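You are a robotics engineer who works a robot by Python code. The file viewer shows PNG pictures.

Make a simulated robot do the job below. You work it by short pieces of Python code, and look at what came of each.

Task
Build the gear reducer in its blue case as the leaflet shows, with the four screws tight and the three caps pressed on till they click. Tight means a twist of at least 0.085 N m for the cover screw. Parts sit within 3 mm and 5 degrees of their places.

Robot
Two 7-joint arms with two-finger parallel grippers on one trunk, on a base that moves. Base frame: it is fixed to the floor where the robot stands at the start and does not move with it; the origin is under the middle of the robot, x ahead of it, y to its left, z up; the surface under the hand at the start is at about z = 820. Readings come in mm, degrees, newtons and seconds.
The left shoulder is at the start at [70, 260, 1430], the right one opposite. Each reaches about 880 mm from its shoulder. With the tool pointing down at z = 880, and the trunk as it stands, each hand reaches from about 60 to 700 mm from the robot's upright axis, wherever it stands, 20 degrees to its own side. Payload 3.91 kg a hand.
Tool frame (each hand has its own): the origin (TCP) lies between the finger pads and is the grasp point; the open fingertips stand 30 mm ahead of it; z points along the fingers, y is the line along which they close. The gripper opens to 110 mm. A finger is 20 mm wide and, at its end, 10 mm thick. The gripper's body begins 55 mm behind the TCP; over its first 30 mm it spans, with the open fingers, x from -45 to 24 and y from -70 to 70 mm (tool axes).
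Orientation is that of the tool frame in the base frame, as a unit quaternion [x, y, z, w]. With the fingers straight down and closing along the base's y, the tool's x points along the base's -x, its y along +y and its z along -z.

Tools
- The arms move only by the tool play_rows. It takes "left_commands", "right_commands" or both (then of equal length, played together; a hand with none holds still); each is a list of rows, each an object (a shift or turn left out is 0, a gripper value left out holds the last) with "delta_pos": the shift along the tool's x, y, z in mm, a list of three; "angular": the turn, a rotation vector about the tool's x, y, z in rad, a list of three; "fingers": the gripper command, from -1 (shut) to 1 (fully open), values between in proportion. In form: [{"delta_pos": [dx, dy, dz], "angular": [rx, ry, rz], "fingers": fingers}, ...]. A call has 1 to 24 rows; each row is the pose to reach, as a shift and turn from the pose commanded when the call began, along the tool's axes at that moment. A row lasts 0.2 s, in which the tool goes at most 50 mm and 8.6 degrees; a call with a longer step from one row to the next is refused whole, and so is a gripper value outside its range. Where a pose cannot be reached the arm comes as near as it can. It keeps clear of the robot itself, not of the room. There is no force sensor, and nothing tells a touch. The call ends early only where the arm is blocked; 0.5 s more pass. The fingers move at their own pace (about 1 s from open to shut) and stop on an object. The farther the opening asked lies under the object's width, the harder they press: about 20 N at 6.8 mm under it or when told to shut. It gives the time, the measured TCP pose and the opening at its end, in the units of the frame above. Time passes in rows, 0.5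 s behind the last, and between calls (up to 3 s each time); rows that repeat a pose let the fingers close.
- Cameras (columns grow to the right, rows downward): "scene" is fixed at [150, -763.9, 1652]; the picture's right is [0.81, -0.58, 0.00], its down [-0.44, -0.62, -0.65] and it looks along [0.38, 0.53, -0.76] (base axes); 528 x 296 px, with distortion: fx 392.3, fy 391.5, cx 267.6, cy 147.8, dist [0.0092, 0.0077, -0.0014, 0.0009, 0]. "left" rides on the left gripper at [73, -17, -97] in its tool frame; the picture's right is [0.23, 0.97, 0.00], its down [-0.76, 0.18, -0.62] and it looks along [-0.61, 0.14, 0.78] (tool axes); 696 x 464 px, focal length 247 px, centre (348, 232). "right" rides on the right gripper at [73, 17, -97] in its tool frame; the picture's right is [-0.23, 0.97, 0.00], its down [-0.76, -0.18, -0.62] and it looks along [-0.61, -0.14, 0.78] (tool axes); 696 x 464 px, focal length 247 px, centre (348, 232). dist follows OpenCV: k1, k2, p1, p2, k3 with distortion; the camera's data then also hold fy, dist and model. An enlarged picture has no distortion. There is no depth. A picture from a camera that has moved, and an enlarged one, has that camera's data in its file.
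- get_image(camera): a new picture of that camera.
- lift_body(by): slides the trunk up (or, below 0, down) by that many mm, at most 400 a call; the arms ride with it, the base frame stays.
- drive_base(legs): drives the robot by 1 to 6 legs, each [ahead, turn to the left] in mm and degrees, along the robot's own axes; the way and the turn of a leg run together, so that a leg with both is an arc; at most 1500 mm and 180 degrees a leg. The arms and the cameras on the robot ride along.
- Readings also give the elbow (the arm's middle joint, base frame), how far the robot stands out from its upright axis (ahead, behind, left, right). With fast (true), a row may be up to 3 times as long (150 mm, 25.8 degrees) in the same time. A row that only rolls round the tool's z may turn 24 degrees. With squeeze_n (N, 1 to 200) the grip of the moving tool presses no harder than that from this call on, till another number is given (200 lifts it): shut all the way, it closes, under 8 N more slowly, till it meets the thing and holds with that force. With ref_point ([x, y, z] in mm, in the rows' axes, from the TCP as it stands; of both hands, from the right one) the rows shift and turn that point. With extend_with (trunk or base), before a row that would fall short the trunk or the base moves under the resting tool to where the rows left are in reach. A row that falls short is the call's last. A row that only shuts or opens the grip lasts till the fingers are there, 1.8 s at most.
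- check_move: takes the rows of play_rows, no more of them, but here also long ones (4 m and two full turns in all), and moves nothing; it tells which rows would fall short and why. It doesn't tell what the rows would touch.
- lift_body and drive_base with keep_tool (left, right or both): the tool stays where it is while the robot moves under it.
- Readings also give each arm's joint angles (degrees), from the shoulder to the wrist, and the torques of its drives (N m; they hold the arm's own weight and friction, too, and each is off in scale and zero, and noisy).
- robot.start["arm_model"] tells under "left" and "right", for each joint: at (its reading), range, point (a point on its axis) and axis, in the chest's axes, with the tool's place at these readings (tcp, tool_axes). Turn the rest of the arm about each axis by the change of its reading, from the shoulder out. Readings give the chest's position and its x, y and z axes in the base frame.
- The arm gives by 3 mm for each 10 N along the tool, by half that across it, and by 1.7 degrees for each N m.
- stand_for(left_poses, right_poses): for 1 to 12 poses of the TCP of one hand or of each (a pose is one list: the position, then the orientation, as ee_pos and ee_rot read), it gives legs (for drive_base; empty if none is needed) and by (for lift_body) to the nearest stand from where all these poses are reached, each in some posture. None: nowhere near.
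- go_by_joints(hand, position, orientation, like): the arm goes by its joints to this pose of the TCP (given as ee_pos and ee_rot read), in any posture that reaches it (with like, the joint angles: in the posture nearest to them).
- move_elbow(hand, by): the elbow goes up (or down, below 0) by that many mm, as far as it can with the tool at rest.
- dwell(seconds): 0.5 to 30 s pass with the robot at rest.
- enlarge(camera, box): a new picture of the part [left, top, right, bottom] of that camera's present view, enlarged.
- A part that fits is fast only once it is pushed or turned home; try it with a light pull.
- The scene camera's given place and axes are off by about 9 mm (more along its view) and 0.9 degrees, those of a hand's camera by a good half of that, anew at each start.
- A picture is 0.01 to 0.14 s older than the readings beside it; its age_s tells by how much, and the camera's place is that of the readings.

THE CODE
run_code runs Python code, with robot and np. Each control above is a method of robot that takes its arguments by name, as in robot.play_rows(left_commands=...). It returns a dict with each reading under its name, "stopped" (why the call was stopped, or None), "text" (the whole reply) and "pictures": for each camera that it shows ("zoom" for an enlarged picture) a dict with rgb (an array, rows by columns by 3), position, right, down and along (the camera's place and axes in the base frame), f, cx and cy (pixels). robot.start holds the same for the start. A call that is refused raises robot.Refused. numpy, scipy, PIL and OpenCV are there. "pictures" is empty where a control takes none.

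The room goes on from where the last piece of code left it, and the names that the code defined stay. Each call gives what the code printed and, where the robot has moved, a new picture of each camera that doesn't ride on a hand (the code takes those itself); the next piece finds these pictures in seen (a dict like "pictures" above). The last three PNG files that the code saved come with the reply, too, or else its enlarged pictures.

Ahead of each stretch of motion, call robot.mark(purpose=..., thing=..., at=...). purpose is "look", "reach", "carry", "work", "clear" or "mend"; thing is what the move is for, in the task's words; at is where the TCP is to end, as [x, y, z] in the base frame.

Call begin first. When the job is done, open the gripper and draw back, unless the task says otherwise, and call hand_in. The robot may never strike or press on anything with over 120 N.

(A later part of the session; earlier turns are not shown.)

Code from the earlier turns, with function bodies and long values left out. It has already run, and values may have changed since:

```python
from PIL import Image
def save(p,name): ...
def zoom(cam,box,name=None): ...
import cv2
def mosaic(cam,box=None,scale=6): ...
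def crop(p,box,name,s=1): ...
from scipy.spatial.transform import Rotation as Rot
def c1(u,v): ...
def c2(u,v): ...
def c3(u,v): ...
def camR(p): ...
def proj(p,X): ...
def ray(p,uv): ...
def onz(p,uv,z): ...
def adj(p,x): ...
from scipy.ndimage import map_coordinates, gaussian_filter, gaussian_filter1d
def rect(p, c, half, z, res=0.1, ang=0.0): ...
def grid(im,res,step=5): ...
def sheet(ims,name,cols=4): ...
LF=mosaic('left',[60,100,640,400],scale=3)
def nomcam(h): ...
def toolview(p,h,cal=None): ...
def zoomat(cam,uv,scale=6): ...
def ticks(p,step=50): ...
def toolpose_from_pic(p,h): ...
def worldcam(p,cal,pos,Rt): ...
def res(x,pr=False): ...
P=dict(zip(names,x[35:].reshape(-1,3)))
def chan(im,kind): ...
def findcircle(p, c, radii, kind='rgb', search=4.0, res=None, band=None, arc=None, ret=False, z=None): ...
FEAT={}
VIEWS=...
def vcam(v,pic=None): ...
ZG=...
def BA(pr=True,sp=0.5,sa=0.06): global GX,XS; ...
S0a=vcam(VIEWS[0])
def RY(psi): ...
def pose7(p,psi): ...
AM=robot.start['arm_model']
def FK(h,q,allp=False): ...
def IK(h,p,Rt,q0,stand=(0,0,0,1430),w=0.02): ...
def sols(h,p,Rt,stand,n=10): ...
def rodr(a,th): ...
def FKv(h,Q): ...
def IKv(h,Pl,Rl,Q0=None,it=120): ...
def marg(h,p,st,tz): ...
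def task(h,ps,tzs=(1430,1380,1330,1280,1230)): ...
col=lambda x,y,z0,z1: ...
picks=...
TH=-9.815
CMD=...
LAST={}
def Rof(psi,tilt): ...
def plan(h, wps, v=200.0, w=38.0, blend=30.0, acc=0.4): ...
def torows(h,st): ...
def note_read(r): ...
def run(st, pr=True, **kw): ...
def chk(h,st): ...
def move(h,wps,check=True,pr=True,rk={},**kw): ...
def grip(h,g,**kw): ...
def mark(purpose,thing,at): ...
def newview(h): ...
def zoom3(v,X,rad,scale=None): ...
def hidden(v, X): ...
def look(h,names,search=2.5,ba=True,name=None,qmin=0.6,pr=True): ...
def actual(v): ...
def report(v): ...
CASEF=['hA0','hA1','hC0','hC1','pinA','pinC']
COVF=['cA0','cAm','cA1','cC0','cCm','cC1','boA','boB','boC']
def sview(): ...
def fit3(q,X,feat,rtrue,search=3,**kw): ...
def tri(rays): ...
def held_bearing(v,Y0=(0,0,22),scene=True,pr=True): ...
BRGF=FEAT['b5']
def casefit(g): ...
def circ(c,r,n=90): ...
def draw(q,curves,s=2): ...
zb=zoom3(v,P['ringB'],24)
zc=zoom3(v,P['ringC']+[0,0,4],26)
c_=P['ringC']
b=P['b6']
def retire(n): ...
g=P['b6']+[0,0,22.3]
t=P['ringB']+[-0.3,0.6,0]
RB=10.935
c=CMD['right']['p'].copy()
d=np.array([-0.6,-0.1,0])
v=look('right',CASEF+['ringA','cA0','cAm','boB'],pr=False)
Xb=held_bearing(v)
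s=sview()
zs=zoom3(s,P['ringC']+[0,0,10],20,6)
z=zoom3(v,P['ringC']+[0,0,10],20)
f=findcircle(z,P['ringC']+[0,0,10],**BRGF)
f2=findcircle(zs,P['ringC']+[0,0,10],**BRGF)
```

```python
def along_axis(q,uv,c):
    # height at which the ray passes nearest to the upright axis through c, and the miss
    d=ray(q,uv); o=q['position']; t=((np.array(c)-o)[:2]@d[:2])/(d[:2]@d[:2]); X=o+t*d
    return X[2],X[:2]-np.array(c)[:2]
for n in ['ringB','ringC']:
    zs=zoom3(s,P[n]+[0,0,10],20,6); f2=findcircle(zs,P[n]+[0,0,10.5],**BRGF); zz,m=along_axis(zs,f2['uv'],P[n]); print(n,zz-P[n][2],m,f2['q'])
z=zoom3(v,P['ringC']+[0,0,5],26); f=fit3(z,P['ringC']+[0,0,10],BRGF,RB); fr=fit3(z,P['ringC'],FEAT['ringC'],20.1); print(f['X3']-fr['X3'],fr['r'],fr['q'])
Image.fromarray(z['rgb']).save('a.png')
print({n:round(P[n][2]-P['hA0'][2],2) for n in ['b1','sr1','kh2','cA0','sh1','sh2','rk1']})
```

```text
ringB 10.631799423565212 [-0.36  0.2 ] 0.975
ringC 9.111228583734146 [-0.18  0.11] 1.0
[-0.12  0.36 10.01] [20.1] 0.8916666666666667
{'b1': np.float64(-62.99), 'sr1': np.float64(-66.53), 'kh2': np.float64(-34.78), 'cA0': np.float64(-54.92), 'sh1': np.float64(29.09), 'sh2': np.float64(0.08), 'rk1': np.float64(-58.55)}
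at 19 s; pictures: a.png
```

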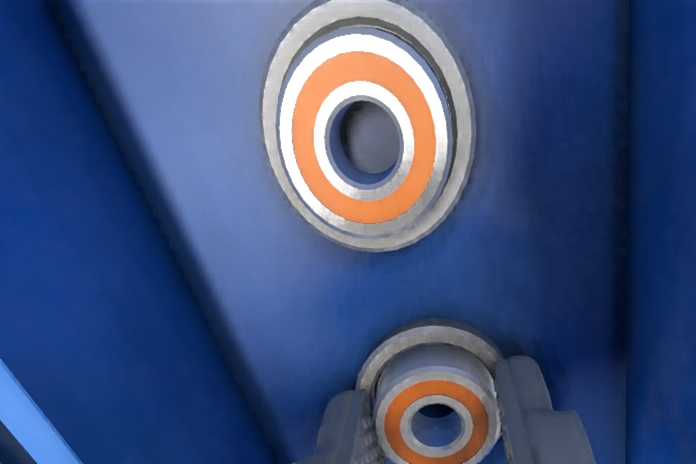

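```python
ST=np.array([(170,0,-35),(150,0,-35),(188,-59,-35),(150,0,-40),(160,40,-38),(130,0,-40),(140,60,-40),(140,100,-42),(170,0,-30)],float)
for tz in (1430,1370,1320):
    print('trunk',tz)
    T=dict(A=col(485,-125,875,1020),C=col(465,-243,875,1020),cov=col(665,-227,860,960),sh=col(605,185,930,1000)+col(585,71,930,1000),**{n:col(*p,858,930) for n,p in picks.items()})
    print('   '+' '*18+' '.join('%4s'%n for n in T))
    M=np.array([task('left',T[n],(tz,)) for n in T]).T
    for s_,m in zip(ST,M): print('%20s'%s_,' '.join('%4d'%a for a in m))
s=sview(); GG0=onz(vcam(s),(310,48),838); print(GG0)
z=zoom3(s,GG0,60,5); save(z,'a.png')
```

```text
trunk 1430
                        A    C  cov   sh   b1   b2   b3   b4   s1   s2   gp   gg   kp   kg   r1  yel
    [170.   0. -35.]   17   14   20    9   25   30   25   30   16    6   27    1   29   23   10   41
    [150.   0. -35.]   18   16   20   12   27   33   25   29   18    7   27  -11   28   23   12   44
    [188. -59. -35.]   11   16   20    4   31   30   27   33   20    6   29   18   33   24   12   44
    [150.   0. -40.]   16   19   21   10   27   31   26   32   18    6   30    2   32   24   11   43
    [160.  40. -38.]   18   14   18   10   22   29   25   30   14    7   26   -4   29   23   10   38
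    [130.   0. -40.]   17   19   21   12   29   34   26   31   20    7   30   -9   31   24   13   46
    [140.  60. -40.]   19   15   12   12   22   31   25   29   15    9   26  -13   28   23   11   40
    [140. 100. -42.]   19   12   -3   12   19   29   25   29   13   10   26  -15   28   23   11   37
    [170.   0. -30.]   18   10   15   12   25   30   24   27   16    7   25  -14   27   23   11   40
trunk 1370
                        A    C  cov   sh   b1   b2   b3   b4   s1   s2   gp   gg   kp   kg   r1  yel
    [170.   0. -35.]   15   14   19    0   16   21   21   24    7  -33   21   18   23   20    0   33
    [150.   0. -35.]   16   16   19    4   18   24   21   24    8  -13   22    8   23   20    1   36
    [188. -59. -35.]    3   16   19   -6   22   21   22   26   11   -8   21   21   26   20    1   36
    [150.   0. -40.]   12   19   20    0   19   22   22   26    9  -34   23   18   25   21    0   35
    [160.  40. -38.]   18   14   19    0   13   20   21   24    4  -16   21   16   23   20   -2   30
    [130.   0. -40.]   13   19   19    4   21   26   22   25   10  -11   23    9   25   21    2   38
    [140.  60. -40.]   19   16   19    3   13   22   21   24    5   -5   21    5   23   21    0   32
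    [140. 100. -42.]   19   13   15    3   10   21   21   24    2   -1   21    1   23   21   -1   29
    [170.   0. -30.]   17   10   19    3   16   23   21   23    6  -14   21    7   22   20    0   32
trunk 1320
                        A    C  cov   sh   b1   b2   b3   b4   s1   s2   gp   gg   kp   kg   r1  yel
    [170.   0. -35.]   10   14   19   -8   10   14   18   19    0  -53   16   18   18   18  -16   27
    [150.   0. -35.]   12   16   19   -2   12   17   19   19    1  -42   17   17   18   19  -12   30
    [188. -59. -35.]   -2   16   19  -17   16   15   18   19    5  -23   14   19   18   18  -10   31
    [150.   0. -40.]    7   18   19   -7   13   16   18   19    2  -62   17   18   18   18  -12   30
    [160.  40. -38.]   16   14   19   -7    7   13   19   19   -4  -34   16   18   18   19  -18   25
    [130.   0. -40.]    9   19   19   -2   15   20   18   19    4  -44   17   17   18   18   -9   33
    [140.  60. -40.]   19   16   18   -3    7   15   19   19   -4  -24   17   15   18   19  -15   26
    [140. 100. -42.]   19   13   18   -2    3   14   19   19   -9  -16   17   14   18   19  -16   23
    [170.   0. -30.]   15   10   19   -3    9   16   19   19   -1  -34   17   16   18   19  -14   24
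[924.38  52.75 838.  ]
at 19 s; pictures: a.png
```

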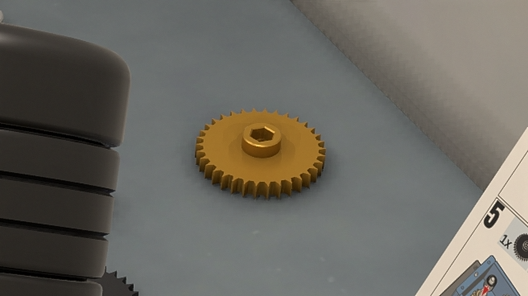

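```python
q=vcam(VIEWS[2],LF)
a=onz(q,(945,165),0); b=onz(q,(1277,303),0); c_=onz(q,(838,385),0); print('floor corners',a,b,c_)
print('top far-left',along_axis(q,(1682,783),b))
print('wall', onz(S0a,(1150*2,230*2),818), onz(S0a,(1430*2,520*2),818))
print('leaflet top', along_axis(S0a,(381*6,17*6),P['cA0']+[0,0,0])[0])
for zt in (1000,1050,1100): print(zt,onz(S0a,(381*6,17*6),zt),onz(S0a,(514*6,122*6),zt))
def tolocal(p,st): 
    Rb=Rot.from_euler('z',st[2],degrees=True).as_matrix(); return Rb.T@(np.array(p)-[st[0],st[1],0])
st1=(174,-15,-35)
pl=tolocal(P['b1']+[0,0,150],st1); print(pl)
Q,e,mg=IKv('left',np.array([pl-[0,0,1430]]),np.array([RY(-64.8)])); print(Q,e,mg,FKv('left',Q)[2][0,3])
```

```text
floor corners [759.46 719.56   0.  ] [ 883.46 1451.17    0.  ] [1279.32  634.28    0.  ]
top far-left (np.float64(933.4892471815388), array([ 2.25, -1.3 ]))
wall [1039.42 -183.95  818.  ] [ 951.69 -597.16  818.  ]
leaflet top 1187.0563085741064
1000 [1039.29 -116.87 1000.  ] [ 969.33 -595.24 1000.  ]
1050 [ 970.16 -166.96 1050.  ] [ 905.63 -608.2  1050.  ]
1100 [ 901.03 -217.06 1100.  ] [ 841.93 -621.16 1100.  ]
[ 76.11 536.02 984.1 ]
[[ -1.6  100.42 -87.07 125.25  -1.43 -24.81  26.33]] [0.] [18.75] [ 72.39 637.8   38.1 ]
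at 19 s; pictures: none, as the robot has not moved
```

```python
c=CMD['right']['p'].copy()
park=np.array([280,-500,1030.])
mark('clear','bearing',park)
grip('right',44,pr=False)
move('right',[dict(p=[c[0],c[1],985],b=40),dict(p=park)])
s=sview()
for n in ['ringB','ringC']:
    zs=zoom3(s,P[n]+[0,0,10],20,6); f2=findcircle(zs,P[n]+[0,0,10],**BRGF); print(n,f2['X']-P[n],f2['q'])
pl=tolocal(P['b3']+[0,0,200],st1); print(pl)
Q,e,mg=IKv('left',np.array([pl-[0,0,1430]]),np.array([RY(-64.8)])); print(Q,e,mg,FKv('left',Q)[2][0,3])
qs=np.linspace(AM['left']['at'],Q[0],11); t_,R_,pts,_=FKv('left',qs)
for a,b,c_ in zip(t_,R_,pts): print((a+[0,0,1430]).round(0),b[:,2],c_[3].round(0))
```

```text
right t 23.3 cmd [ 280. -500. 1030.] 80.2 read-cmd [-0.4 -0.6  1.6] open 44.0 q [82.3, 85.4, -116.2, 122.8, -60.9, -18.0, 42.7] tq [7.43, 3.27, 3.35, 1.66, -0.06, -0.09, -0.2] chest z 1432.1
ringB [-3.34 -3.38 10.  ] 0.2875
ringC [ 0.54 -0.62 10.  ] 0.2708333333333333
[ 453.69  444.42 1034.11]
[[  85.93   59.36 -112.42  100.38  -64.79   -6.54   65.17]] [0.] [19.21] [285.87 571.04 -27.08]
[ 397.  483. 1173.] [ 0.  0. -1.] [226. 574. 146.]
[ 373.  538. 1175.] [ 0.04  0.02 -1.  ] [173. 599. 138.]
[ 346.  572. 1160.] [ 0.07 -0.   -1.  ] [129. 618. 113.]
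[ 325.  582. 1131.] [ 0.08 -0.05 -1.  ] [100. 631.  77.]
[ 315.  573. 1095.] [ 0.08 -0.11 -0.99] [ 88. 638.  35.]
[ 319.  548. 1059.] [ 0.07 -0.17 -0.98] [ 95. 639.  -7.]
[ 334.  515. 1031.] [ 0.04 -0.22 -0.97] [118. 634. -42.]
[ 357.  481. 1013.] [ 0.02 -0.24 -0.97] [154. 625. -64.]
[ 385.  454. 1006.] [-0.01 -0.21 -0.98] [198. 610. -69.]
[ 417.  441. 1013.] [-0.02 -0.13 -0.99] [244. 592. -57.]
[ 454.  444. 1034.] [ 0. -0. -1.] [286. 571. -27.]
at 23 s; pictures: scene, 200_zoom.png, 201_zoom.png
```

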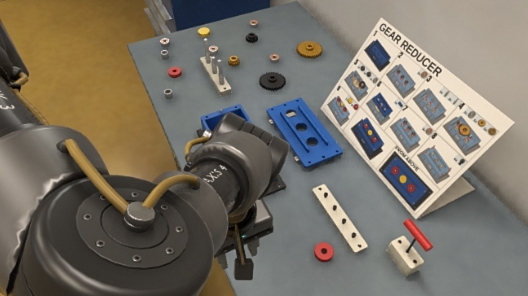

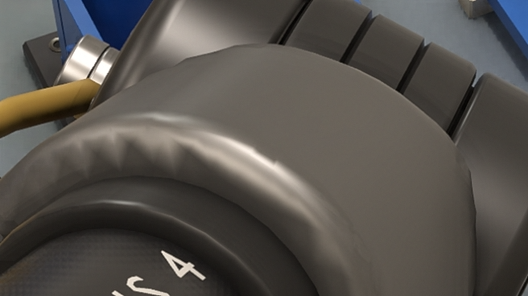

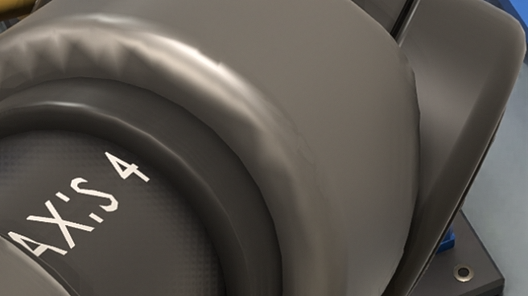

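```python
mark('reach','bearing',P['b3']+[0,0,200])
r=robot.go_by_joints(hand='left',position=[float(a) for a in pl],orientation=[float(a) for a in Rot.from_matrix(RY(-64.8)).as_quat()],like=[float(a) for a in Q[0]])
print(r['text'])
r=robot.drive_base(legs=[[125,0],[52,-35]]); note_read(r)
print(r['text'])
```

```text
time_s: 28.0
left_ee_pos: [453.5, 444.4, 1032.0]
left_ee_rot: [0.534, 0.846, 0.0, 0.0]
left_opening: 109.8
left_joint angles: [82.8, 59.8, -107.9, 99.9, -66.8, -7.7, 64.5]
left_joint torques: [12.55, 1.87, 6.98, 1.17, -0.03, -0.18, -0.02]
left_elbow: [285.8, 572.0, 1395.6]
right_ee_pos: [279.4, -500.6, 1031.4]
right_ee_rot: [-0.644, 0.765, 0.001, 0.0]
right_opening: 44.0
right_joint angles: [82.7, 85.3, -116.7, 122.7, -60.8, -18.1, 42.8]
right_joint torques: [8.18, 3.36, 3.31, 1.69, -0.04, -0.01, -0.31]
right_elbow: [125.2, -633.3, 1411.6]
trunk travel left (down, up): [-940.0, 0.0]
robot x, y, heading: [-1.6, -1.9, -0.0]
stands out: [522.0, 284.0, 649.0, 706.0]
chest position: [1.6, -1.1, 1432.2]
chest axes: [[1.0, 0.0, -0.0001], [0.0, 1.0, -0.0001], [0.0001, 0.0001, 1.0]]
time_s: 31.1
left_ee_pos: [799.9, 94.4, 1033.5]
left_ee_rot: [0.765, 0.644, 0.001, -0.002]
left_opening: 109.8
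left_joint angles: [82.8, 59.7, -107.8, 99.9, -67.0, -7.7, 64.2]
left_joint torques: [12.36, 1.86, 7.17, 0.53, 0.07, -0.01, -0.11]
left_elbow: [734.3, 293.3, 1396.1]
right_ee_pos: [119.8, -585.0, 1030.8]
right_ee_rot: [-0.386, 0.923, 0.001, -0.001]
right_opening: 44.0
right_joint angles: [82.6, 85.3, -116.6, 122.8, -60.9, -18.1, 42.8]
right_joint torques: [7.73, 3.38, 3.41, 1.6, -0.03, -0.1, -0.23]
right_elbow: [-84.2, -609.4, 1411.8]
trunk travel left (down, up): [-943.0, -3.0]
robot x, y, heading: [172.8, -14.2, -34.7]
stands out: [522.0, 284.0, 649.0, 705.0]
chest position: [173.9, -13.0, 1432.3]
chest axes: [[0.8224, -0.5688, 0.0001], [0.5688, 0.8224, -0.0007], [0.0003, 0.0007, 1.0]]
at 31 s; pictures: scene
```

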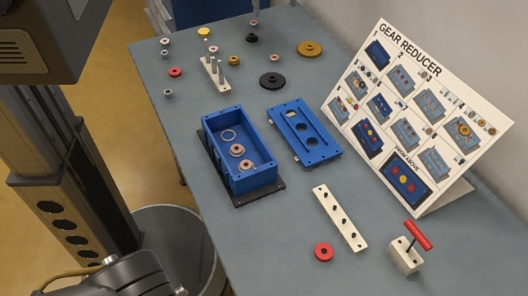

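```python
HEAD=np.degrees(np.arctan2(LAST['chest axes'][1][0],LAST['chest axes'][0][0])); print(HEAD)
CMD['left'].update(p=np.array(LAST['left_ee_pos']),psi=-64.8+HEAD,g=110.)
CMD['right'].update(p=np.array(LAST['right_ee_pos']),psi=80.185+HEAD)
FEAT['b5']=FEAT['b6']=None
S1=mosaic('scene',[140,10,345,215]); S1v=dict(h='scene',pic=S1,obs={}); S1a=vcam(S1v)
for n in ['ringB','ringC']:
    f2=findcircle(S1a,P[n]+[0,0,10],**BRGF); print(n,f2['X']-P[n],f2['q'])
for n in ['b1','b2','b3','b4']:
    f=findcircle(S1a,P[n],**BRGF); VIEWS[0]['obs'][n]=(np.array([(f['uv'][0]-S1a['cx'])/S1a['f'],(f['uv'][1]-S1a['cy'])/S1a['f']]),0.35/S1a['f']); print(n,f['X']-P[n],f['q'])
v=look('left',['b1','b2','b3','b4','sh1','sh2','sh3','rk1']+COVF+CASEF+['ringA'],search=3.5,name='a.png')
save(v['pic'],'b.png')
vL1=v
```

```text
34.66906123856733
ringB [-0.71 -0.5  10.  ] 1.0
ringC [-0.47 -0.46 10.  ] 1.0
b1 [0.   0.01 0.  ] 0.9958333333333333
b2 [0.06 0.12 0.  ] 0.9916666666666667
b3 [-0.01  0.01  0.  ] 0.9958333333333333
b4 [-0.16 -0.14  0.  ] 1.0
seen ['b3', 'sh2', 'sh3', 'rk1', 'cA0', 'cAm', 'cA1', 'hA0', 'pinA']
scene [-1.83  2.62 -8.73 -0.73 -0.03 -0.2 ] +- [0.73 0.53 0.79 0.03 0.04 0.04]
right [-6.3  -3.92  7.86  0.22 -0.11 -0.36] +- [0.18 0.11 0.23 0.03 0.04 0.05]
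left [ 6.94 -1.5  -5.29 -0.26  0.28  0.23] +- [0.2  0.15 0.24 0.04 0.05 0.05]
right [ 0.49 -0.68 -0.13  0.08  0.01  0.03] n 5 rms mm 0.01 worst ringB 0.02
right [-0.78  0.22 -0.49  0.01  0.02  0.04] n 4 rms mm 0.02 worst boB 0.04
right [ 0.25 -0.95 -0.59 -0.01 -0.   -0.  ] n 1 rms mm 0.01 worst ringA 0.01
left [0.21 1.06 0.59 0.   0.01 0.01] n 9 rms mm 0.03 worst pinA 0.06
ringB [ 474.58 -183.64  843.08] +- [0.27 0.32 0.36]
 act-cmd [0.06 0.06 0.62] [  0.19   0.09 -69.59] | pic-cmd [-0.3  -2.    0.05] [  0.2    0.07 -69.6 ] | read-cmd [0. 0. 0.]
at 31 s; pictures: a.png, b.png
```

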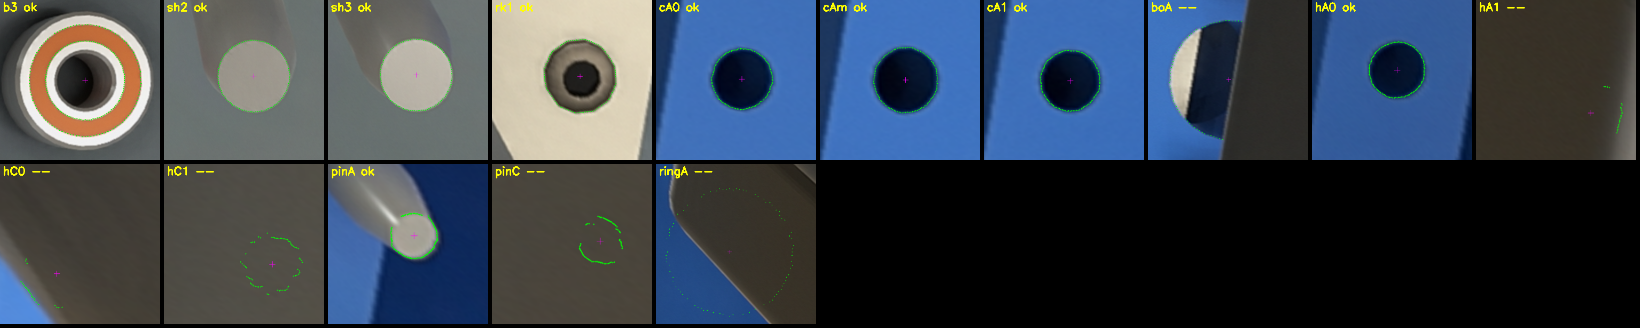

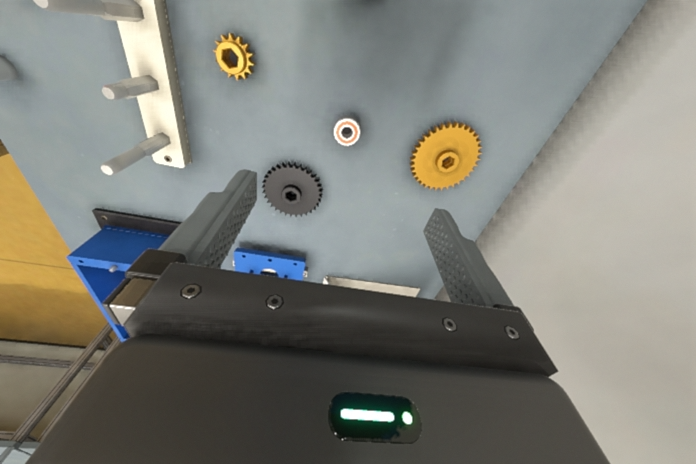

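```python
HEAD=-HEAD
CMD['left'].update(psi=-64.8+HEAD); CMD['right'].update(psi=80.185+HEAD)
v['cR']=Rof(CMD['left']['psi'],np.zeros(3)); report(v)
S1a=vcam(S1v)
P['gg']=onz(S1a,proj(S1a,GG0),840)
ims=[]; GZ={}
for n in ['gp','kg','gg']:
    if n!='gg': P[n]=onz(S1a,proj(S1a,P[n]),840)
    z=zoom3(v,P[n]-[0,0,8],28 if n=='gp' else 52); GZ[n]=z
    ims+= [grid(rect(z,P[n],20,840,0.1),0.1),grid(rect(S1a,P[n],20,840,0.1),0.1)]
P['kp']=onz(S1a,proj(S1a,P['kp']),840)
ims+=[grid(rect(vcam(VIEWS[1]),P['kp'],20,840,0.1),0.1),grid(rect(S1a,P['kp'],20,840,0.1),0.1)]
sheet(ims,'a.png',4)
sheet([GZ[n]['rgb'] for n in GZ]+[zoom3(v,P['sh3']-[0,0,50],45)['rgb']],'b.png',2)
```

```text
act-cmd [0.06 0.06 0.62] [ 0.19 -0.03 -0.25] | pic-cmd [-0.3  -2.    0.05] [ 0.19 -0.05 -0.26] | read-cmd [0. 0. 0.]
at 31 s; pictures: a.png, b.png
```

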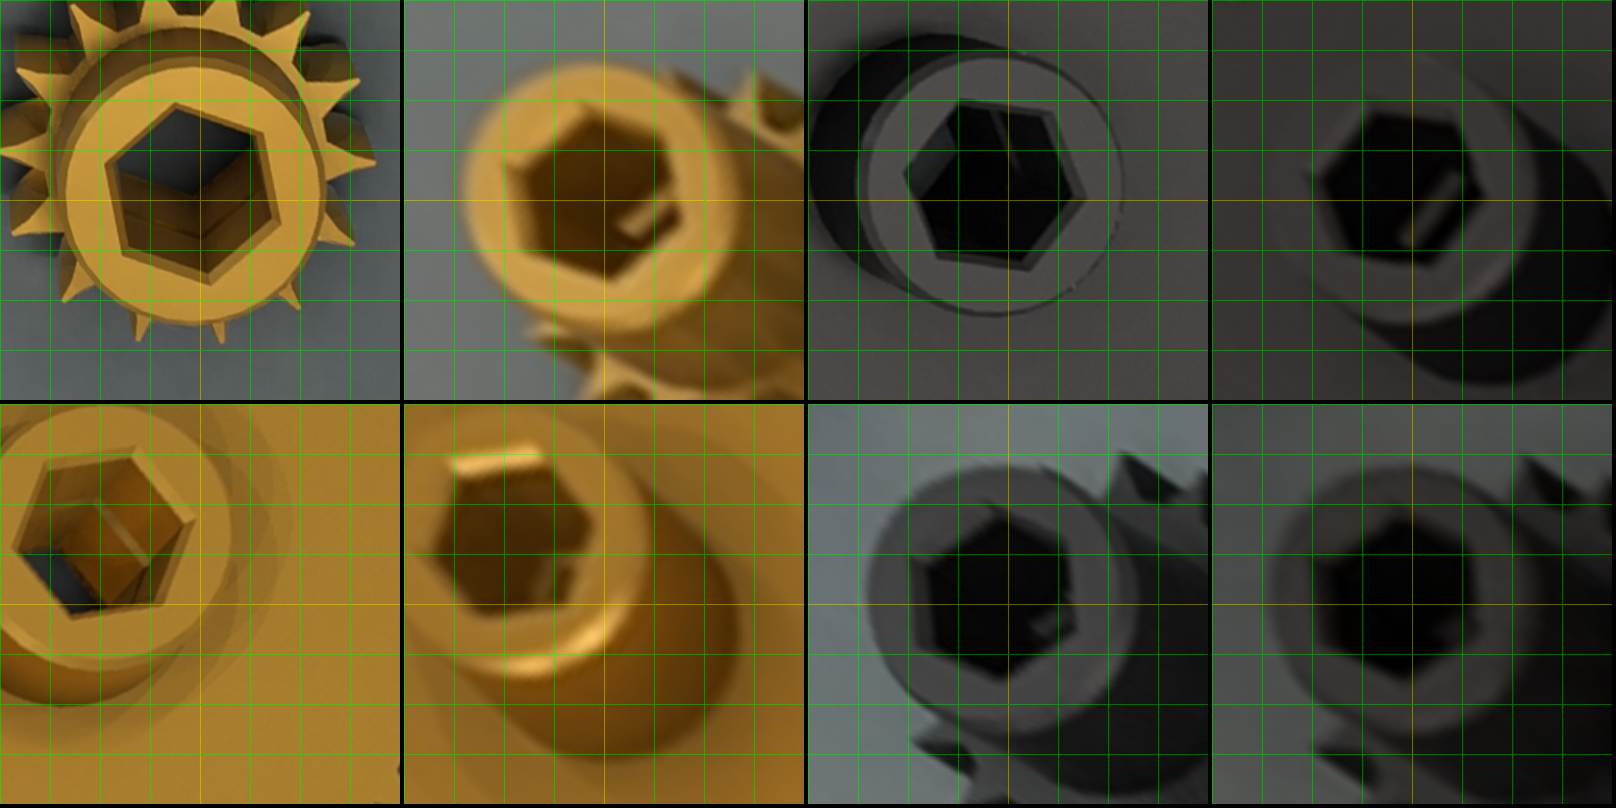

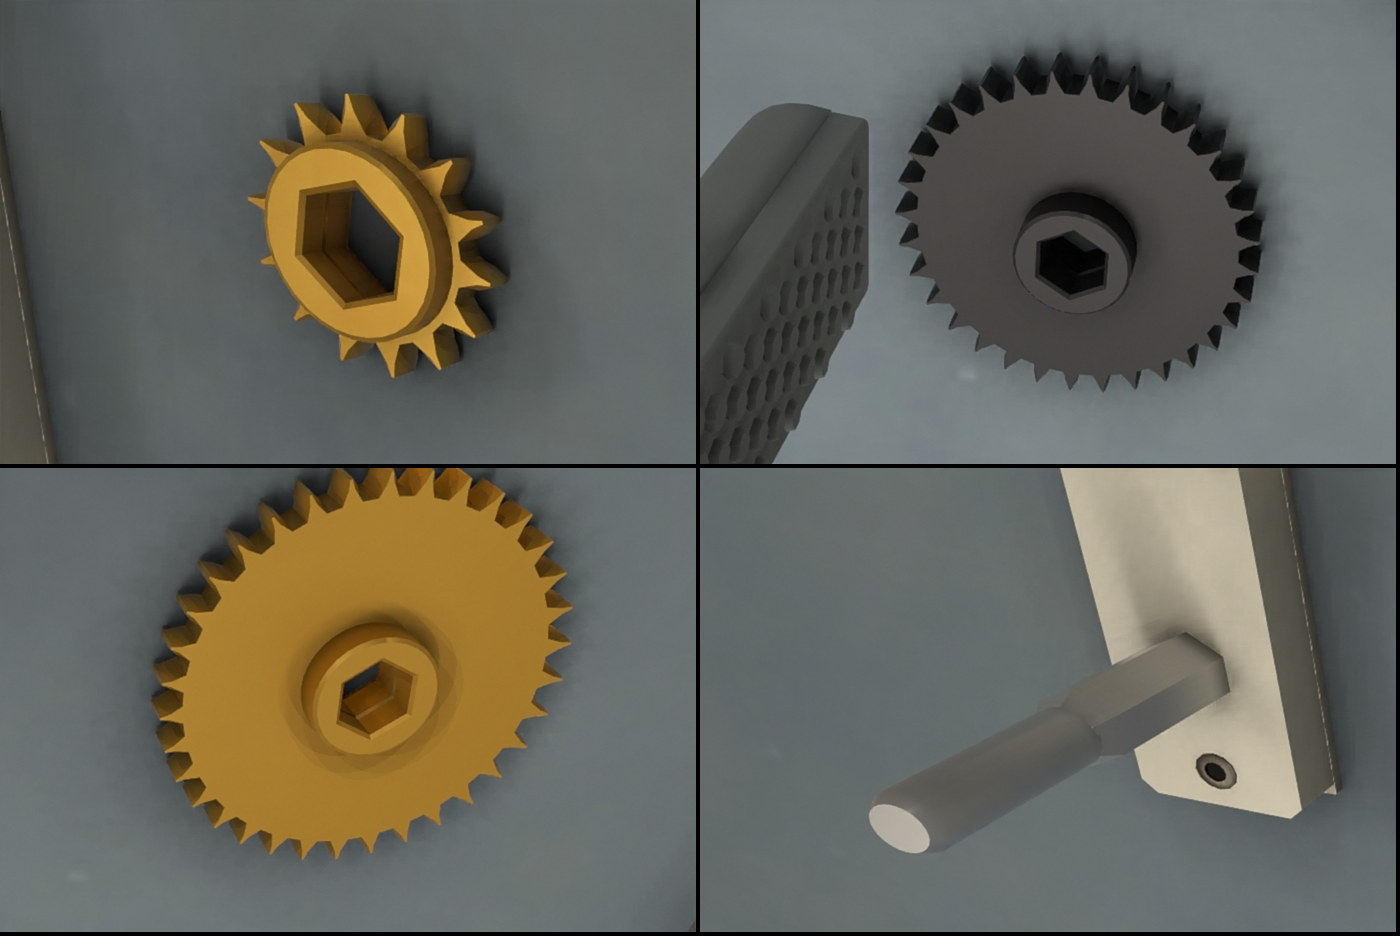

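```python
PSL=-90+TH+0.25
g=P['b3']+[0,0,22.0]
mark('reach','bearing',g)
move('left',[dict(p=g+[0,0,40],g=46,psi=PSL,b=20),dict(p=g,v=110)])
grip('left',0)
v=newview('left'); z=zoom3(v,P['b3'],20); f=fit3(z,P['b3'],BRGF,RB); print('in tool',v['R'].T@(f['X3']-v['pos']),'tilt',np.degrees(Rot.from_matrix(v['R']@v['cR'].T).as_rotvec()))
FEAT['b3']=None
mark('carry','bearing',P['ringA']+[0,0,32])
t=P['ringA']
move('left',[dict(p=g+[-15,-10,105],b=50),dict(p=[t[0],t[1],968],b=25),dict(p=t+[0,0,52],v=140)])
v=look('left',CASEF+['cA0','cAm','cA1','cC0','cCm','cC1','boA','boB','boC','rk1','sh3'],search=3.5,name='a.png')
Xb=held_bearing(v); print(Xb-P['ringA'])
save(v['pic'],'b.png')
```

```text
left t 33.7 cmd [800.55  88.54 856.04] -99.6 read-cmd [ 0.65 -1.84  0.96] open 46.2 q [62.1, 46.8, -111.1, 73.8, -45.3, -7.6, 52.7] tq [13.41, 6.61, 4.87, 0.36, 0.09, -0.06, -0.07] chest z 1431.3
left t 34.5 cmd [800.55  88.54 856.04] -99.6 read-cmd [ 0.75 -1.94  0.86] open 31.0 q [62.1, 46.7, -111.1, 73.8, -45.3, -7.6, 52.7] tq [13.43, 6.3, 5.05, 0.51, 0.03, -0.12, -0.04] chest z 1431.3
in tool [ 0.89  0.2  22.98] tilt [0.25 0.07 0.02]
left t 38.3 cmd [ 484.82 -124.52  895.08] -99.6 read-cmd [-0.42  0.02 -0.28] open 31.0 q [63.2, 8.7, -117.3, 103.5, -65.3, -32.8, 119.0] tq [12.83, -1.02, 5.52, 5.18, 0.15, -0.13, -0.13] chest z 1433.1
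seen ['hA0', 'hA1', 'cA0', 'cAm', 'cA1', 'boA', 'boB']
scene [-1.94  2.33 -8.65 -0.73 -0.04 -0.2 ] +- [0.71 0.51 0.77 0.03 0.03 0.04]
right [-6.2  -3.93  7.78  0.22 -0.11 -0.37] +- [0.18 0.11 0.24 0.03 0.04 0.05]
left [ 7.04 -1.48 -5.38 -0.25  0.29  0.24] +- [0.19 0.15 0.24 0.03 0.04 0.05]
right [-0.88  0.1  -0.51  0.01  0.02  0.04] n 4 rms mm 0.03 worst boB 0.05
right [ 0.17 -1.   -0.69 -0.01 -0.   -0.  ] n 1 rms mm 0.01 worst ringA 0.01
left [ 0.14  0.85  0.55 -0.01  0.02  0.02] n 9 rms mm 0.02 worst pinA 0.05
left [ 0.49  1.16  0.09  0.01  0.   -0.04] n 7 rms mm 0.02 worst boB 0.04
ringB [ 474.46 -183.86  843.14] +- [0.25 0.3  0.34]
 act-cmd [-1.09  0.67  0.12] [ 0.14 -0.01 -0.09] | pic-cmd [-2.74 -0.98  0.36] [ 0.13 -0.01 -0.05] | read-cmd [-0.42  0.02 -0.28]
hand [ 484.09 -122.84  872.33] tool [ 1.    0.19 22.88] [12.82  9.05] 1.0
scene [ 483.99 -123.31  872.33] 0.9541666666666667 tri [ 484.11 -123.05  872.01] [np.float64(0.012805489413103168), np.float64(0.01280548941297691)]
[-0.61  1.89 29.18]
at 38 s; pictures: scene, a.png, c.png, b.png
```

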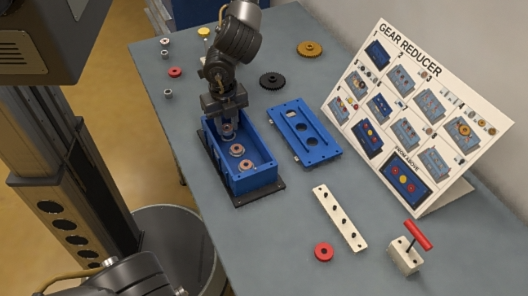

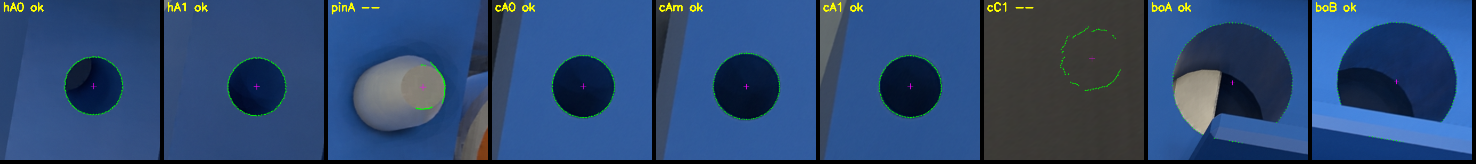

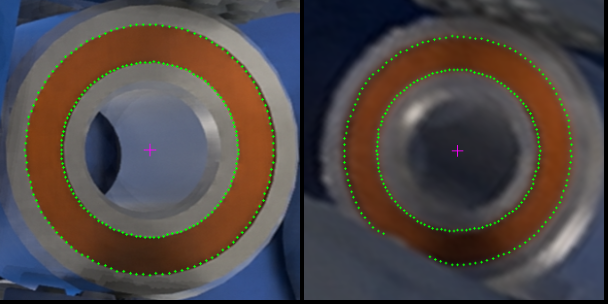

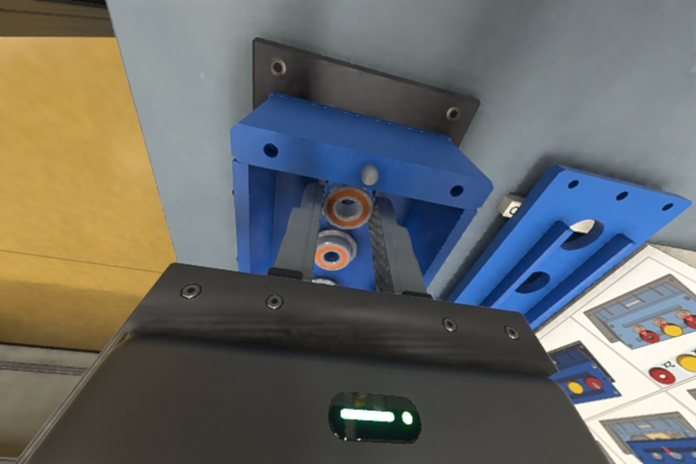

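```python
def tri_feat(v,X,feat,search=2.5,rad=20,pr=False):
    s=sview(); zs=zoom3(s,X,rad,6); z=zoom3(v,X,rad)
    f=findcircle(z,X,search=search,ret=True,**feat); f2=findcircle(zs,X,search=search,ret=True,**feat)
    T,e=tri([(z['position'],ray(z,f['uv'])),(zs['position'],ray(zs,f2['uv']))])
    if pr: print('tri',T,'miss %.2f'%e[0],'q %.2f %.2f'%(f['q'],f2['q']),f['r'],f2['r'])
    return T,[f['im'],f2['im']]
T,_=tri_feat(v,P['ringB']+[0,0,9],BRGF,pr=True); print('bearing B',T-P['ringB'])
c=CMD['left']['p'].copy(); d=np.array([0.6,-1.7,0])
mark('work','bearing',c+d+[0,0,-20.7])
move('left',[dict(p=c+d+[0,0,-9],v=40,b=2),dict(p=c+d+[0,0,-20.7],v=20)])
v=look('left',CASEF+['cA0','cAm','cA1','boA','boB'],pr=False)
Xb=held_bearing(v); print(Xb-P['ringA'])
```

```text
tri [ 474.25 -183.46  852.07] miss 0.00 q 1.00 1.00 [12.82  9.1 ] [12.8   9.07]
bearing B [-0.21  0.4   8.92]
left t 39.8 cmd [ 485.42 -126.22  874.38] -99.6 read-cmd [-1.62  1.02 -0.08] open 30.9 q [61.1, 8.6, -117.9, 99.4, -62.6, -33.2, 114.8] tq [12.73, -1.32, 5.41, 5.12, 0.13, -0.24, -0.15] chest z 1433.1
 act-cmd [-0.84  0.46  0.83] [ 0.17 -0.01 -0.1 ] | pic-cmd [-0.02 -1.66  2.04] [ 0.14 -0.04 -0.08] | read-cmd [-1.62  1.02 -0.08]
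hand [ 484.96 -124.75  852.3 ] tool [ 0.99  0.2  22.91] [12.82  9.05] 0.575
scene [ 484.93 -124.97  852.3 ] 0.9541666666666667 tri [ 484.98 -124.85  852.15] [np.float64(0.015922156903924723), np.float64(0.015922156903819956)]
[0.28 0.14 9.06]
at 40 s; pictures: scene, c.png
```

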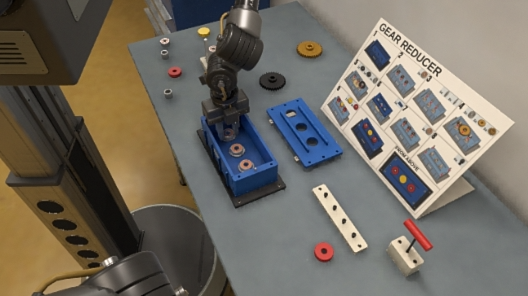

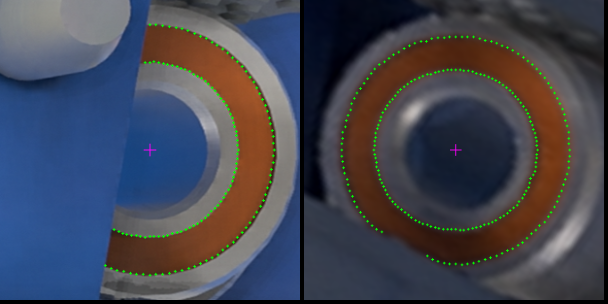

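```python
def hexpts(R,ang,n=8,nv=6,frac=(0.12,0.88)):
    a=np.radians(ang)+np.arange(nv+1)*2*np.pi/nv; V=R*np.c_[np.cos(a),np.sin(a)]
    t=np.linspace(*frac,n)[None,:,None]; pts=(V[:-1,None]*(1-t)+V[1:,None]*t).reshape(-1,2)
    am=(a[:-1]+a[1:])/2; nr=np.repeat(np.c_[np.cos(am),np.sin(am)],n,0); return pts,nr
def gradmaps(q,c,half,res,gain=True):
    im=rect(q,c,half,c[2],res); g=np.log(im.astype(np.float32)+12)
    pix=np.linalg.norm(np.array(c)-q['position'])/q['f']; sg=max(1.0,0.6*pix/res)
    gx=gaussian_filter(g,(sg,sg,0),order=(0,1,0)).mean(-1); gy=gaussian_filter(g,(sg,sg,0),order=(1,0,0)).mean(-1)
    c0=half/res
    def G(p,nr):  # p: offsets in world x,y
        co=[c0-p[...,0]/res,c0-p[...,1]/res]
        return -(map_coordinates(gy,co,order=1)*nr[...,0]+map_coordinates(gx,co,order=1)*nr[...,1])/res
    return im,G,c0
from scipy.optimize import minimize
def findhex(q,c,R=9.2,rc=12.8,search=2.0,ang=None,res=0.08,fixR=False):
    c=np.array(c,float); half=max(R,rc or 0)+search+1.5; im,G,c0=gradmaps(q,c,half,res)
    th=np.linspace(0,2*np.pi,48,endpoint=False); cn=np.c_[np.cos(th),np.sin(th)]
    def score(dx,dy,a,R_,rc_):
        p,nr=hexpts(R_,a); o=np.stack([dx,dy],-1)[...,None,:]
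        s=np.sqrt(np.abs(G(o+p,nr))+1e-4).mean(-1)
        if rc: s=s+np.sqrt(np.abs(G(o+rc_*cn,cn))+1e-4).mean(-1)
        return s
    d=np.arange(-search,search+1e-6,0.16); DX,DY=np.meshgrid(d,d); best=(-1,)
    for a in (np.arange(0,60,2.) if ang is None else ang+np.arange(-6,6.1,2)):
        s=score(DX,DY,a,R,rc); k=np.unravel_index(s.argmax(),s.shape)
        if s[k]>best[0]: best=(s[k],DX[k],DY[k],a)
    x0=np.array([*best[1:],R,rc or 0.]); st=np.array([.1,.1,1,.1,.1])
    so=minimize(lambda x:-score(x[0],x[1],x[2],R if fixR else x[3],rc if fixR else x[4]),x0,method='Nelder-Mead',options=dict(initial_simplex=np.vstack([x0,x0+np.diag(st)]),xatol=0.005,fatol=1e-5))
    x=so.x; X=c+[x[0],x[1],0]
    if fixR: x[3:]=R,rc or 0
    im=np.clip(im.astype(float)*max(1,150/np.percentile(im,95)),0,255).astype(np.uint8)
    for p in np.vstack([hexpts(x[3],x[2],5,frac=(0,1))[0],x[4]*cn])+x[:2]: cv2.circle(im,(int(round(c0-p[1]/res)),int(round(c0-p[0]/res))),1,(0,255,0),-1)
    return dict(X=X,ang=x[2]%60,R=x[3],rc=x[4],uv=proj(q,X),im=cv2.resize(im,(360,360)),s=-so.fun)
S1a=vcam(S1v); GEAR={}; ims=[]
P['gg']=P['gg']+[7,10,0]
for n in ['gp','kg','gg']:
    z=vcam(vL1,GZ[n]); f=findhex(z,P[n],search=3); f2=findhex(S1a,f['X'],search=1.5,ang=f['ang'])
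    T,e=tri([(z['position'],ray(z,f['uv'])),(S1a['position'],ray(S1a,f2['uv']))]); print(n,f['X'],T,'%.2f'%e[0],'ang %.1f %.1f R %.2f rc %.2f'%(f['ang'],f2['ang'],f['R'],f['rc']))
    P[n]=f['X']; GEAR[n]=dict(hex=f['ang']); ims+=[f['im'],f2['im']]
f=findhex(S1a,P['kp'],search=2); print('kp',f['X'],f['ang']); P['kp']=f['X']; GEAR['kp']=dict(hex=f['ang']); ims.append(f['im'])
sheet(ims,'a.png',4)
ims=[]
for n,hf in [('gp',24),('kg',50),('gg',50),('kp',26)]:
    q=vcam(vL1,GZ[n]) if n!='kp' else vcam(VIEWS[1])
    for qq in (q,S1a):
        im=rect(qq,P[n],hf,830,hf/220); im=np.clip(im.astype(float)*max(1,170/np.percentile(im,95)),0,255).astype(np.uint8); ims.append(grid(im,hf/220,10))
sheet(ims,'b.png',4)
```

```text
gp [681.67 154.17 840.  ] [681.56 154.15 839.72] 0.01 ang 11.0 12.0 R 9.38 rc 12.70
kg [728.03   1.53 840.  ] [727.93   1.46 839.81] 0.07 ang 21.8 21.7 R 9.32 rc 12.70
gg [929.61  60.1  840.  ] [929.43  60.06 839.25] 0.50 ang 39.3 40.8 R 9.36 rc 12.70
kp [804.53 228.81 840.  ] 4.877818990330409
at 40 s; pictures: a.png, b.png
```

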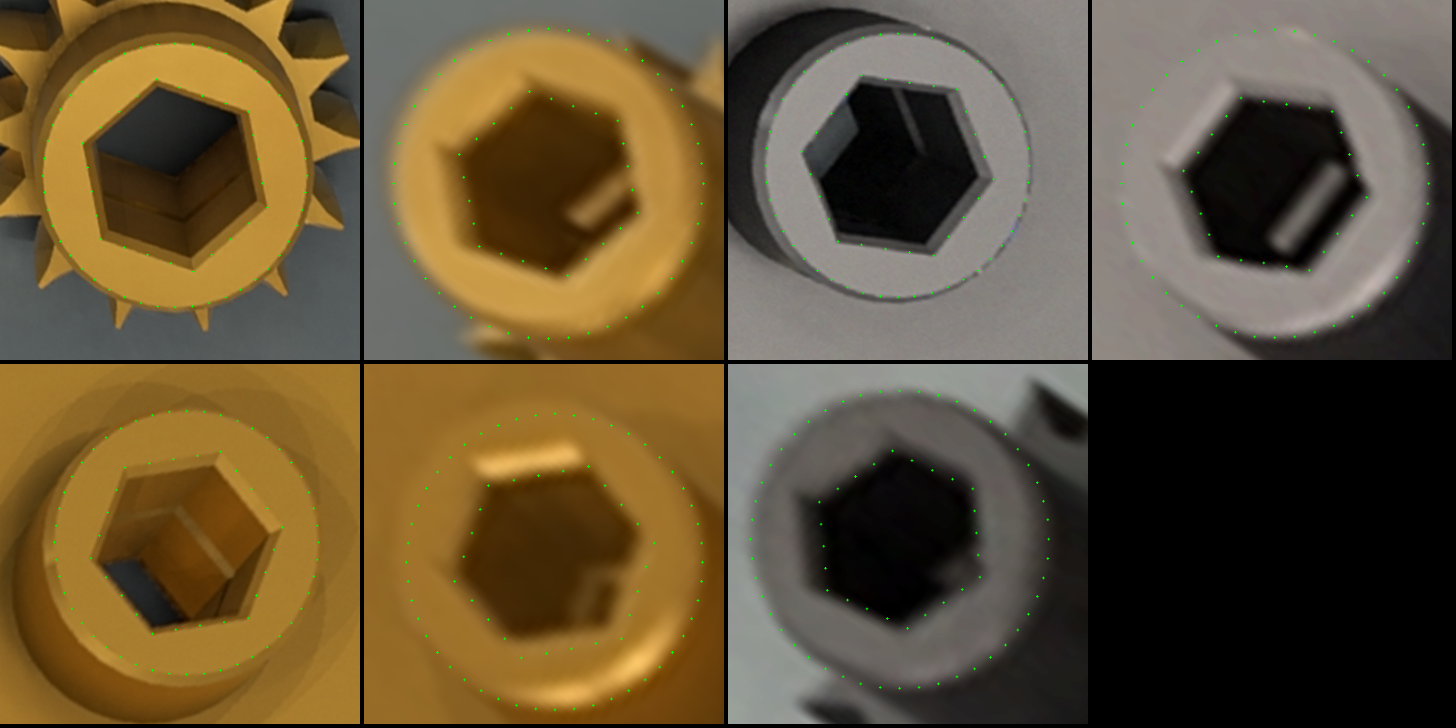

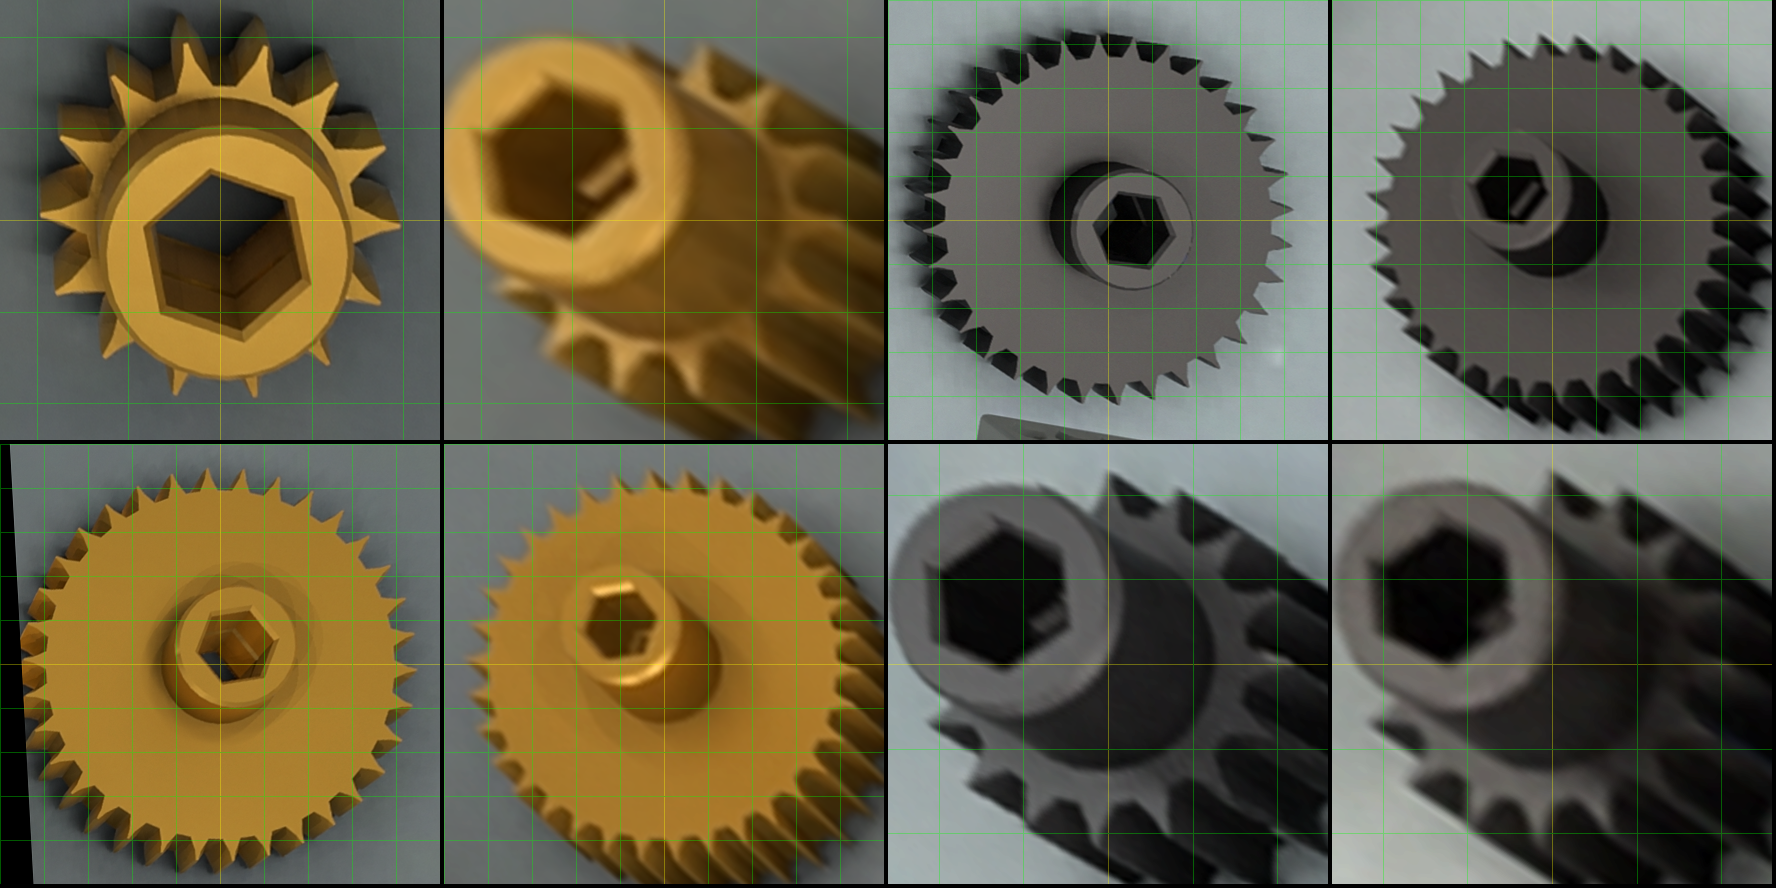

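```python
def polar(q,c,rs,n=720):
    t=np.arange(n)*2*np.pi/n; X=np.stack([c[0]+np.outer(rs,np.cos(t)),c[1]+np.outer(rs,np.sin(t)),np.full((len(rs),n),c[2])],-1)
    uv=proj(q,X).astype(np.float32); return cv2.remap(q['rgb'],uv[...,0],uv[...,1],cv2.INTER_LINEAR)
def teeth(q,c,rroot,N=None,arc=None):
    # likeness to the top face's colour on a ring just outside the roots
    ref=polar(q,c,np.array([rroot-0.8])).astype(np.float32); ref=gaussian_filter1d(ref,10,axis=1,mode='wrap')
    ring=polar(q,c,np.linspace(rroot+1.2,rroot+2.6,6)).astype(np.float32)
    d=np.linalg.norm(np.log(ring+10)-np.log(ref+10),axis=-1); sig=np.exp(-(d/0.18)**2).mean(0); t=np.arange(len(sig))*2*np.pi/len(sig)
    w=np.ones_like(sig) if arc is None else (((np.degrees(t)-arc[0])%360)<=arc[1]-arc[0])*1.
    sig=(sig-(sig*w).sum()/w.sum())*w
    if N is None: N=max(range(10,45),key=lambda k:abs((sig*np.exp(1j*k*t)).sum()))
    F=(sig*np.exp(1j*N*t)).sum()/w.sum(); return N,np.degrees(np.angle(F))/N%(360/N),abs(F)
for n,rr in [('gp',14.6),('kg',37.8),('gg',40.2),('kp',16.6)]:
    c=np.r_[P[n][:2],829.8]
    for q in ([vcam(vL1,GZ[n])] if n!='kp' else [vcam(VIEWS[1])])+[S1a]:
        N,ph,a=teeth(q,c,rr,arc=None if n!='kp' else (130,370)); print(n,N,'%.2f'%ph,'%.2f'%a,'hex %.1f'%GEAR[n]['hex'],[round((GEAR[n]['hex']+60*k-ph+180/N)%(360/N)-180/N,1) for k in range(3)])
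ims=[]
for n in ['sh3','sh2']:
    c=np.r_[P[n][:2],838.2]; z=vcam(vL1); z=zoom3(v,c,15)
for n in ['sh1','sh2','sh3']:
    c=np.r_[P[n][:2],838.2]
    ims+=[grid(rect(vcam(VIEWS[2]),c,14,838.2,0.08),0.08),grid(rect(S1a,c,14,838.2,0.08),0.08),grid(rect(vcam(vL1),c,14,838.2,0.08),0.08)]
sheet(ims,'a.png',3)
```

```text
gp 14 11.23 0.05 hex 11.0 [np.float64(-0.2), np.float64(8.3), np.float64(-8.8)]
gp 13 19.39 0.09 hex 11.0 [np.float64(-8.4), np.float64(-3.8), np.float64(0.8)]
kg 32 3.24 0.13 hex 21.8 [np.float64(-3.9), np.float64(-0.2), np.float64(3.6)]
kg 32 3.27 0.09 hex 21.8 [np.float64(-3.9), np.float64(-0.2), np.float64(3.6)]
gg 34 3.78 0.16 hex 39.3 [np.float64(3.7), np.float64(0.2), np.float64(-3.3)]
gg 34 3.69 0.09 hex 39.3 [np.float64(3.8), np.float64(0.3), np.float64(-3.3)]
kp 15 5.99 0.12 hex 4.9 [np.float64(-1.1), np.float64(10.9), np.float64(-1.1)]
kp 15 4.53 0.10 hex 4.9 [np.float64(0.3), np.float64(-11.7), np.float64(0.3)]
at 40 s; pictures: a.png
```

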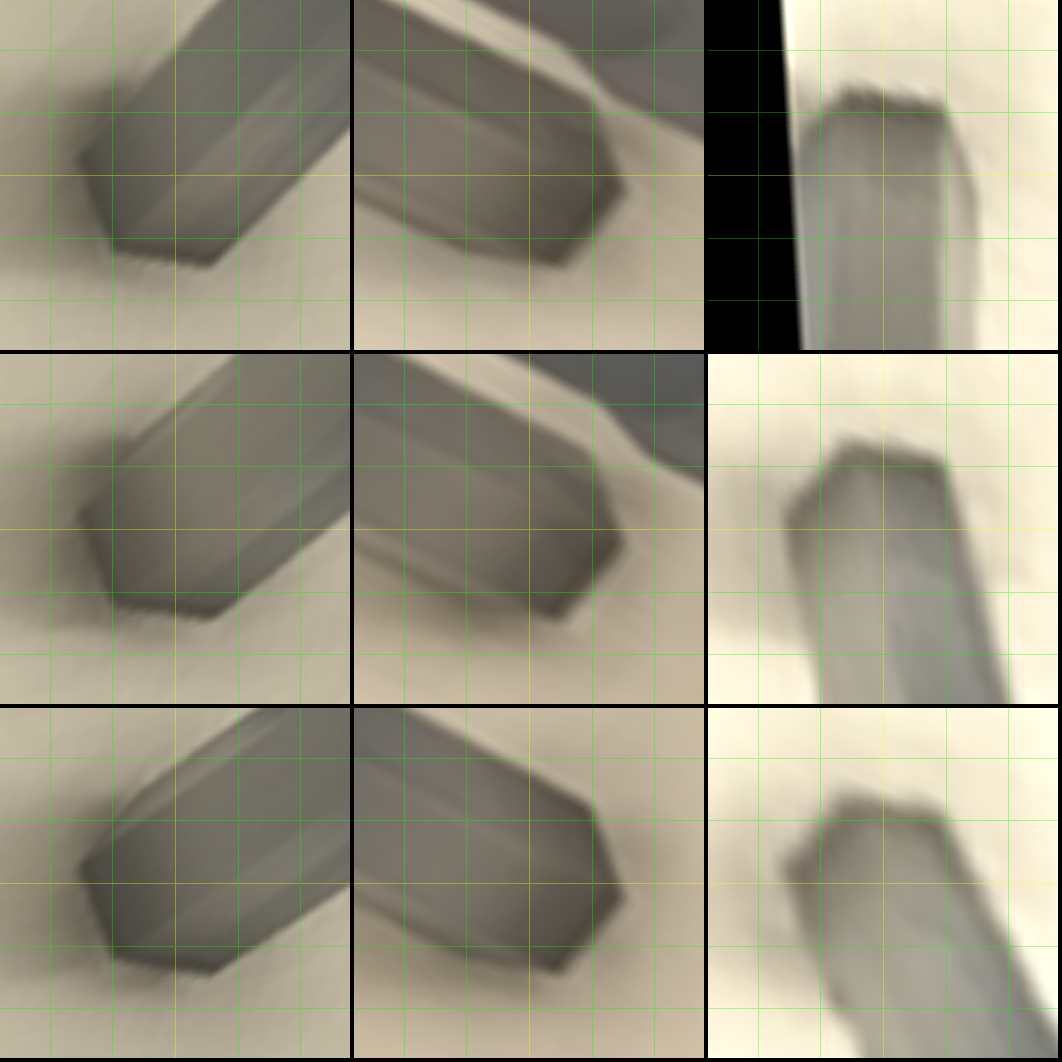

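```python
c=np.r_[P['kp'][:2],829.8]
for q in [vcam(VIEWS[1]),S1a]:
    N,ph,a=teeth(q,c,17.0,N=16,arc=(150,360)); print(N,'%.2f'%ph,'%.2f'%a,[round((GEAR['kp']['hex']+60*k-ph+180/N)%(360/N)-180/N,1) for k in range(3)])
    im=rect(q,c,26,829.8,0.07); im=np.clip(im.astype(float)*2,0,255).astype(np.uint8)
    for k in range(16):
        a=np.radians(ph+k*22.5); cv2.circle(im,(int((26-21.8*np.sin(a))/0.07),int((26-21.8*np.cos(a))/0.07)),3,(0,255,0),-1)
    ims.append(im)
sheet(ims[-2:],'a.png',2)
```

```text
16 20.81 0.10 [np.float64(6.6), np.float64(-0.9), np.float64(-8.4)]
16 19.13 0.08 [np.float64(8.2), np.float64(0.7), np.float64(-6.8)]
at 40 s; pictures: a.png
```

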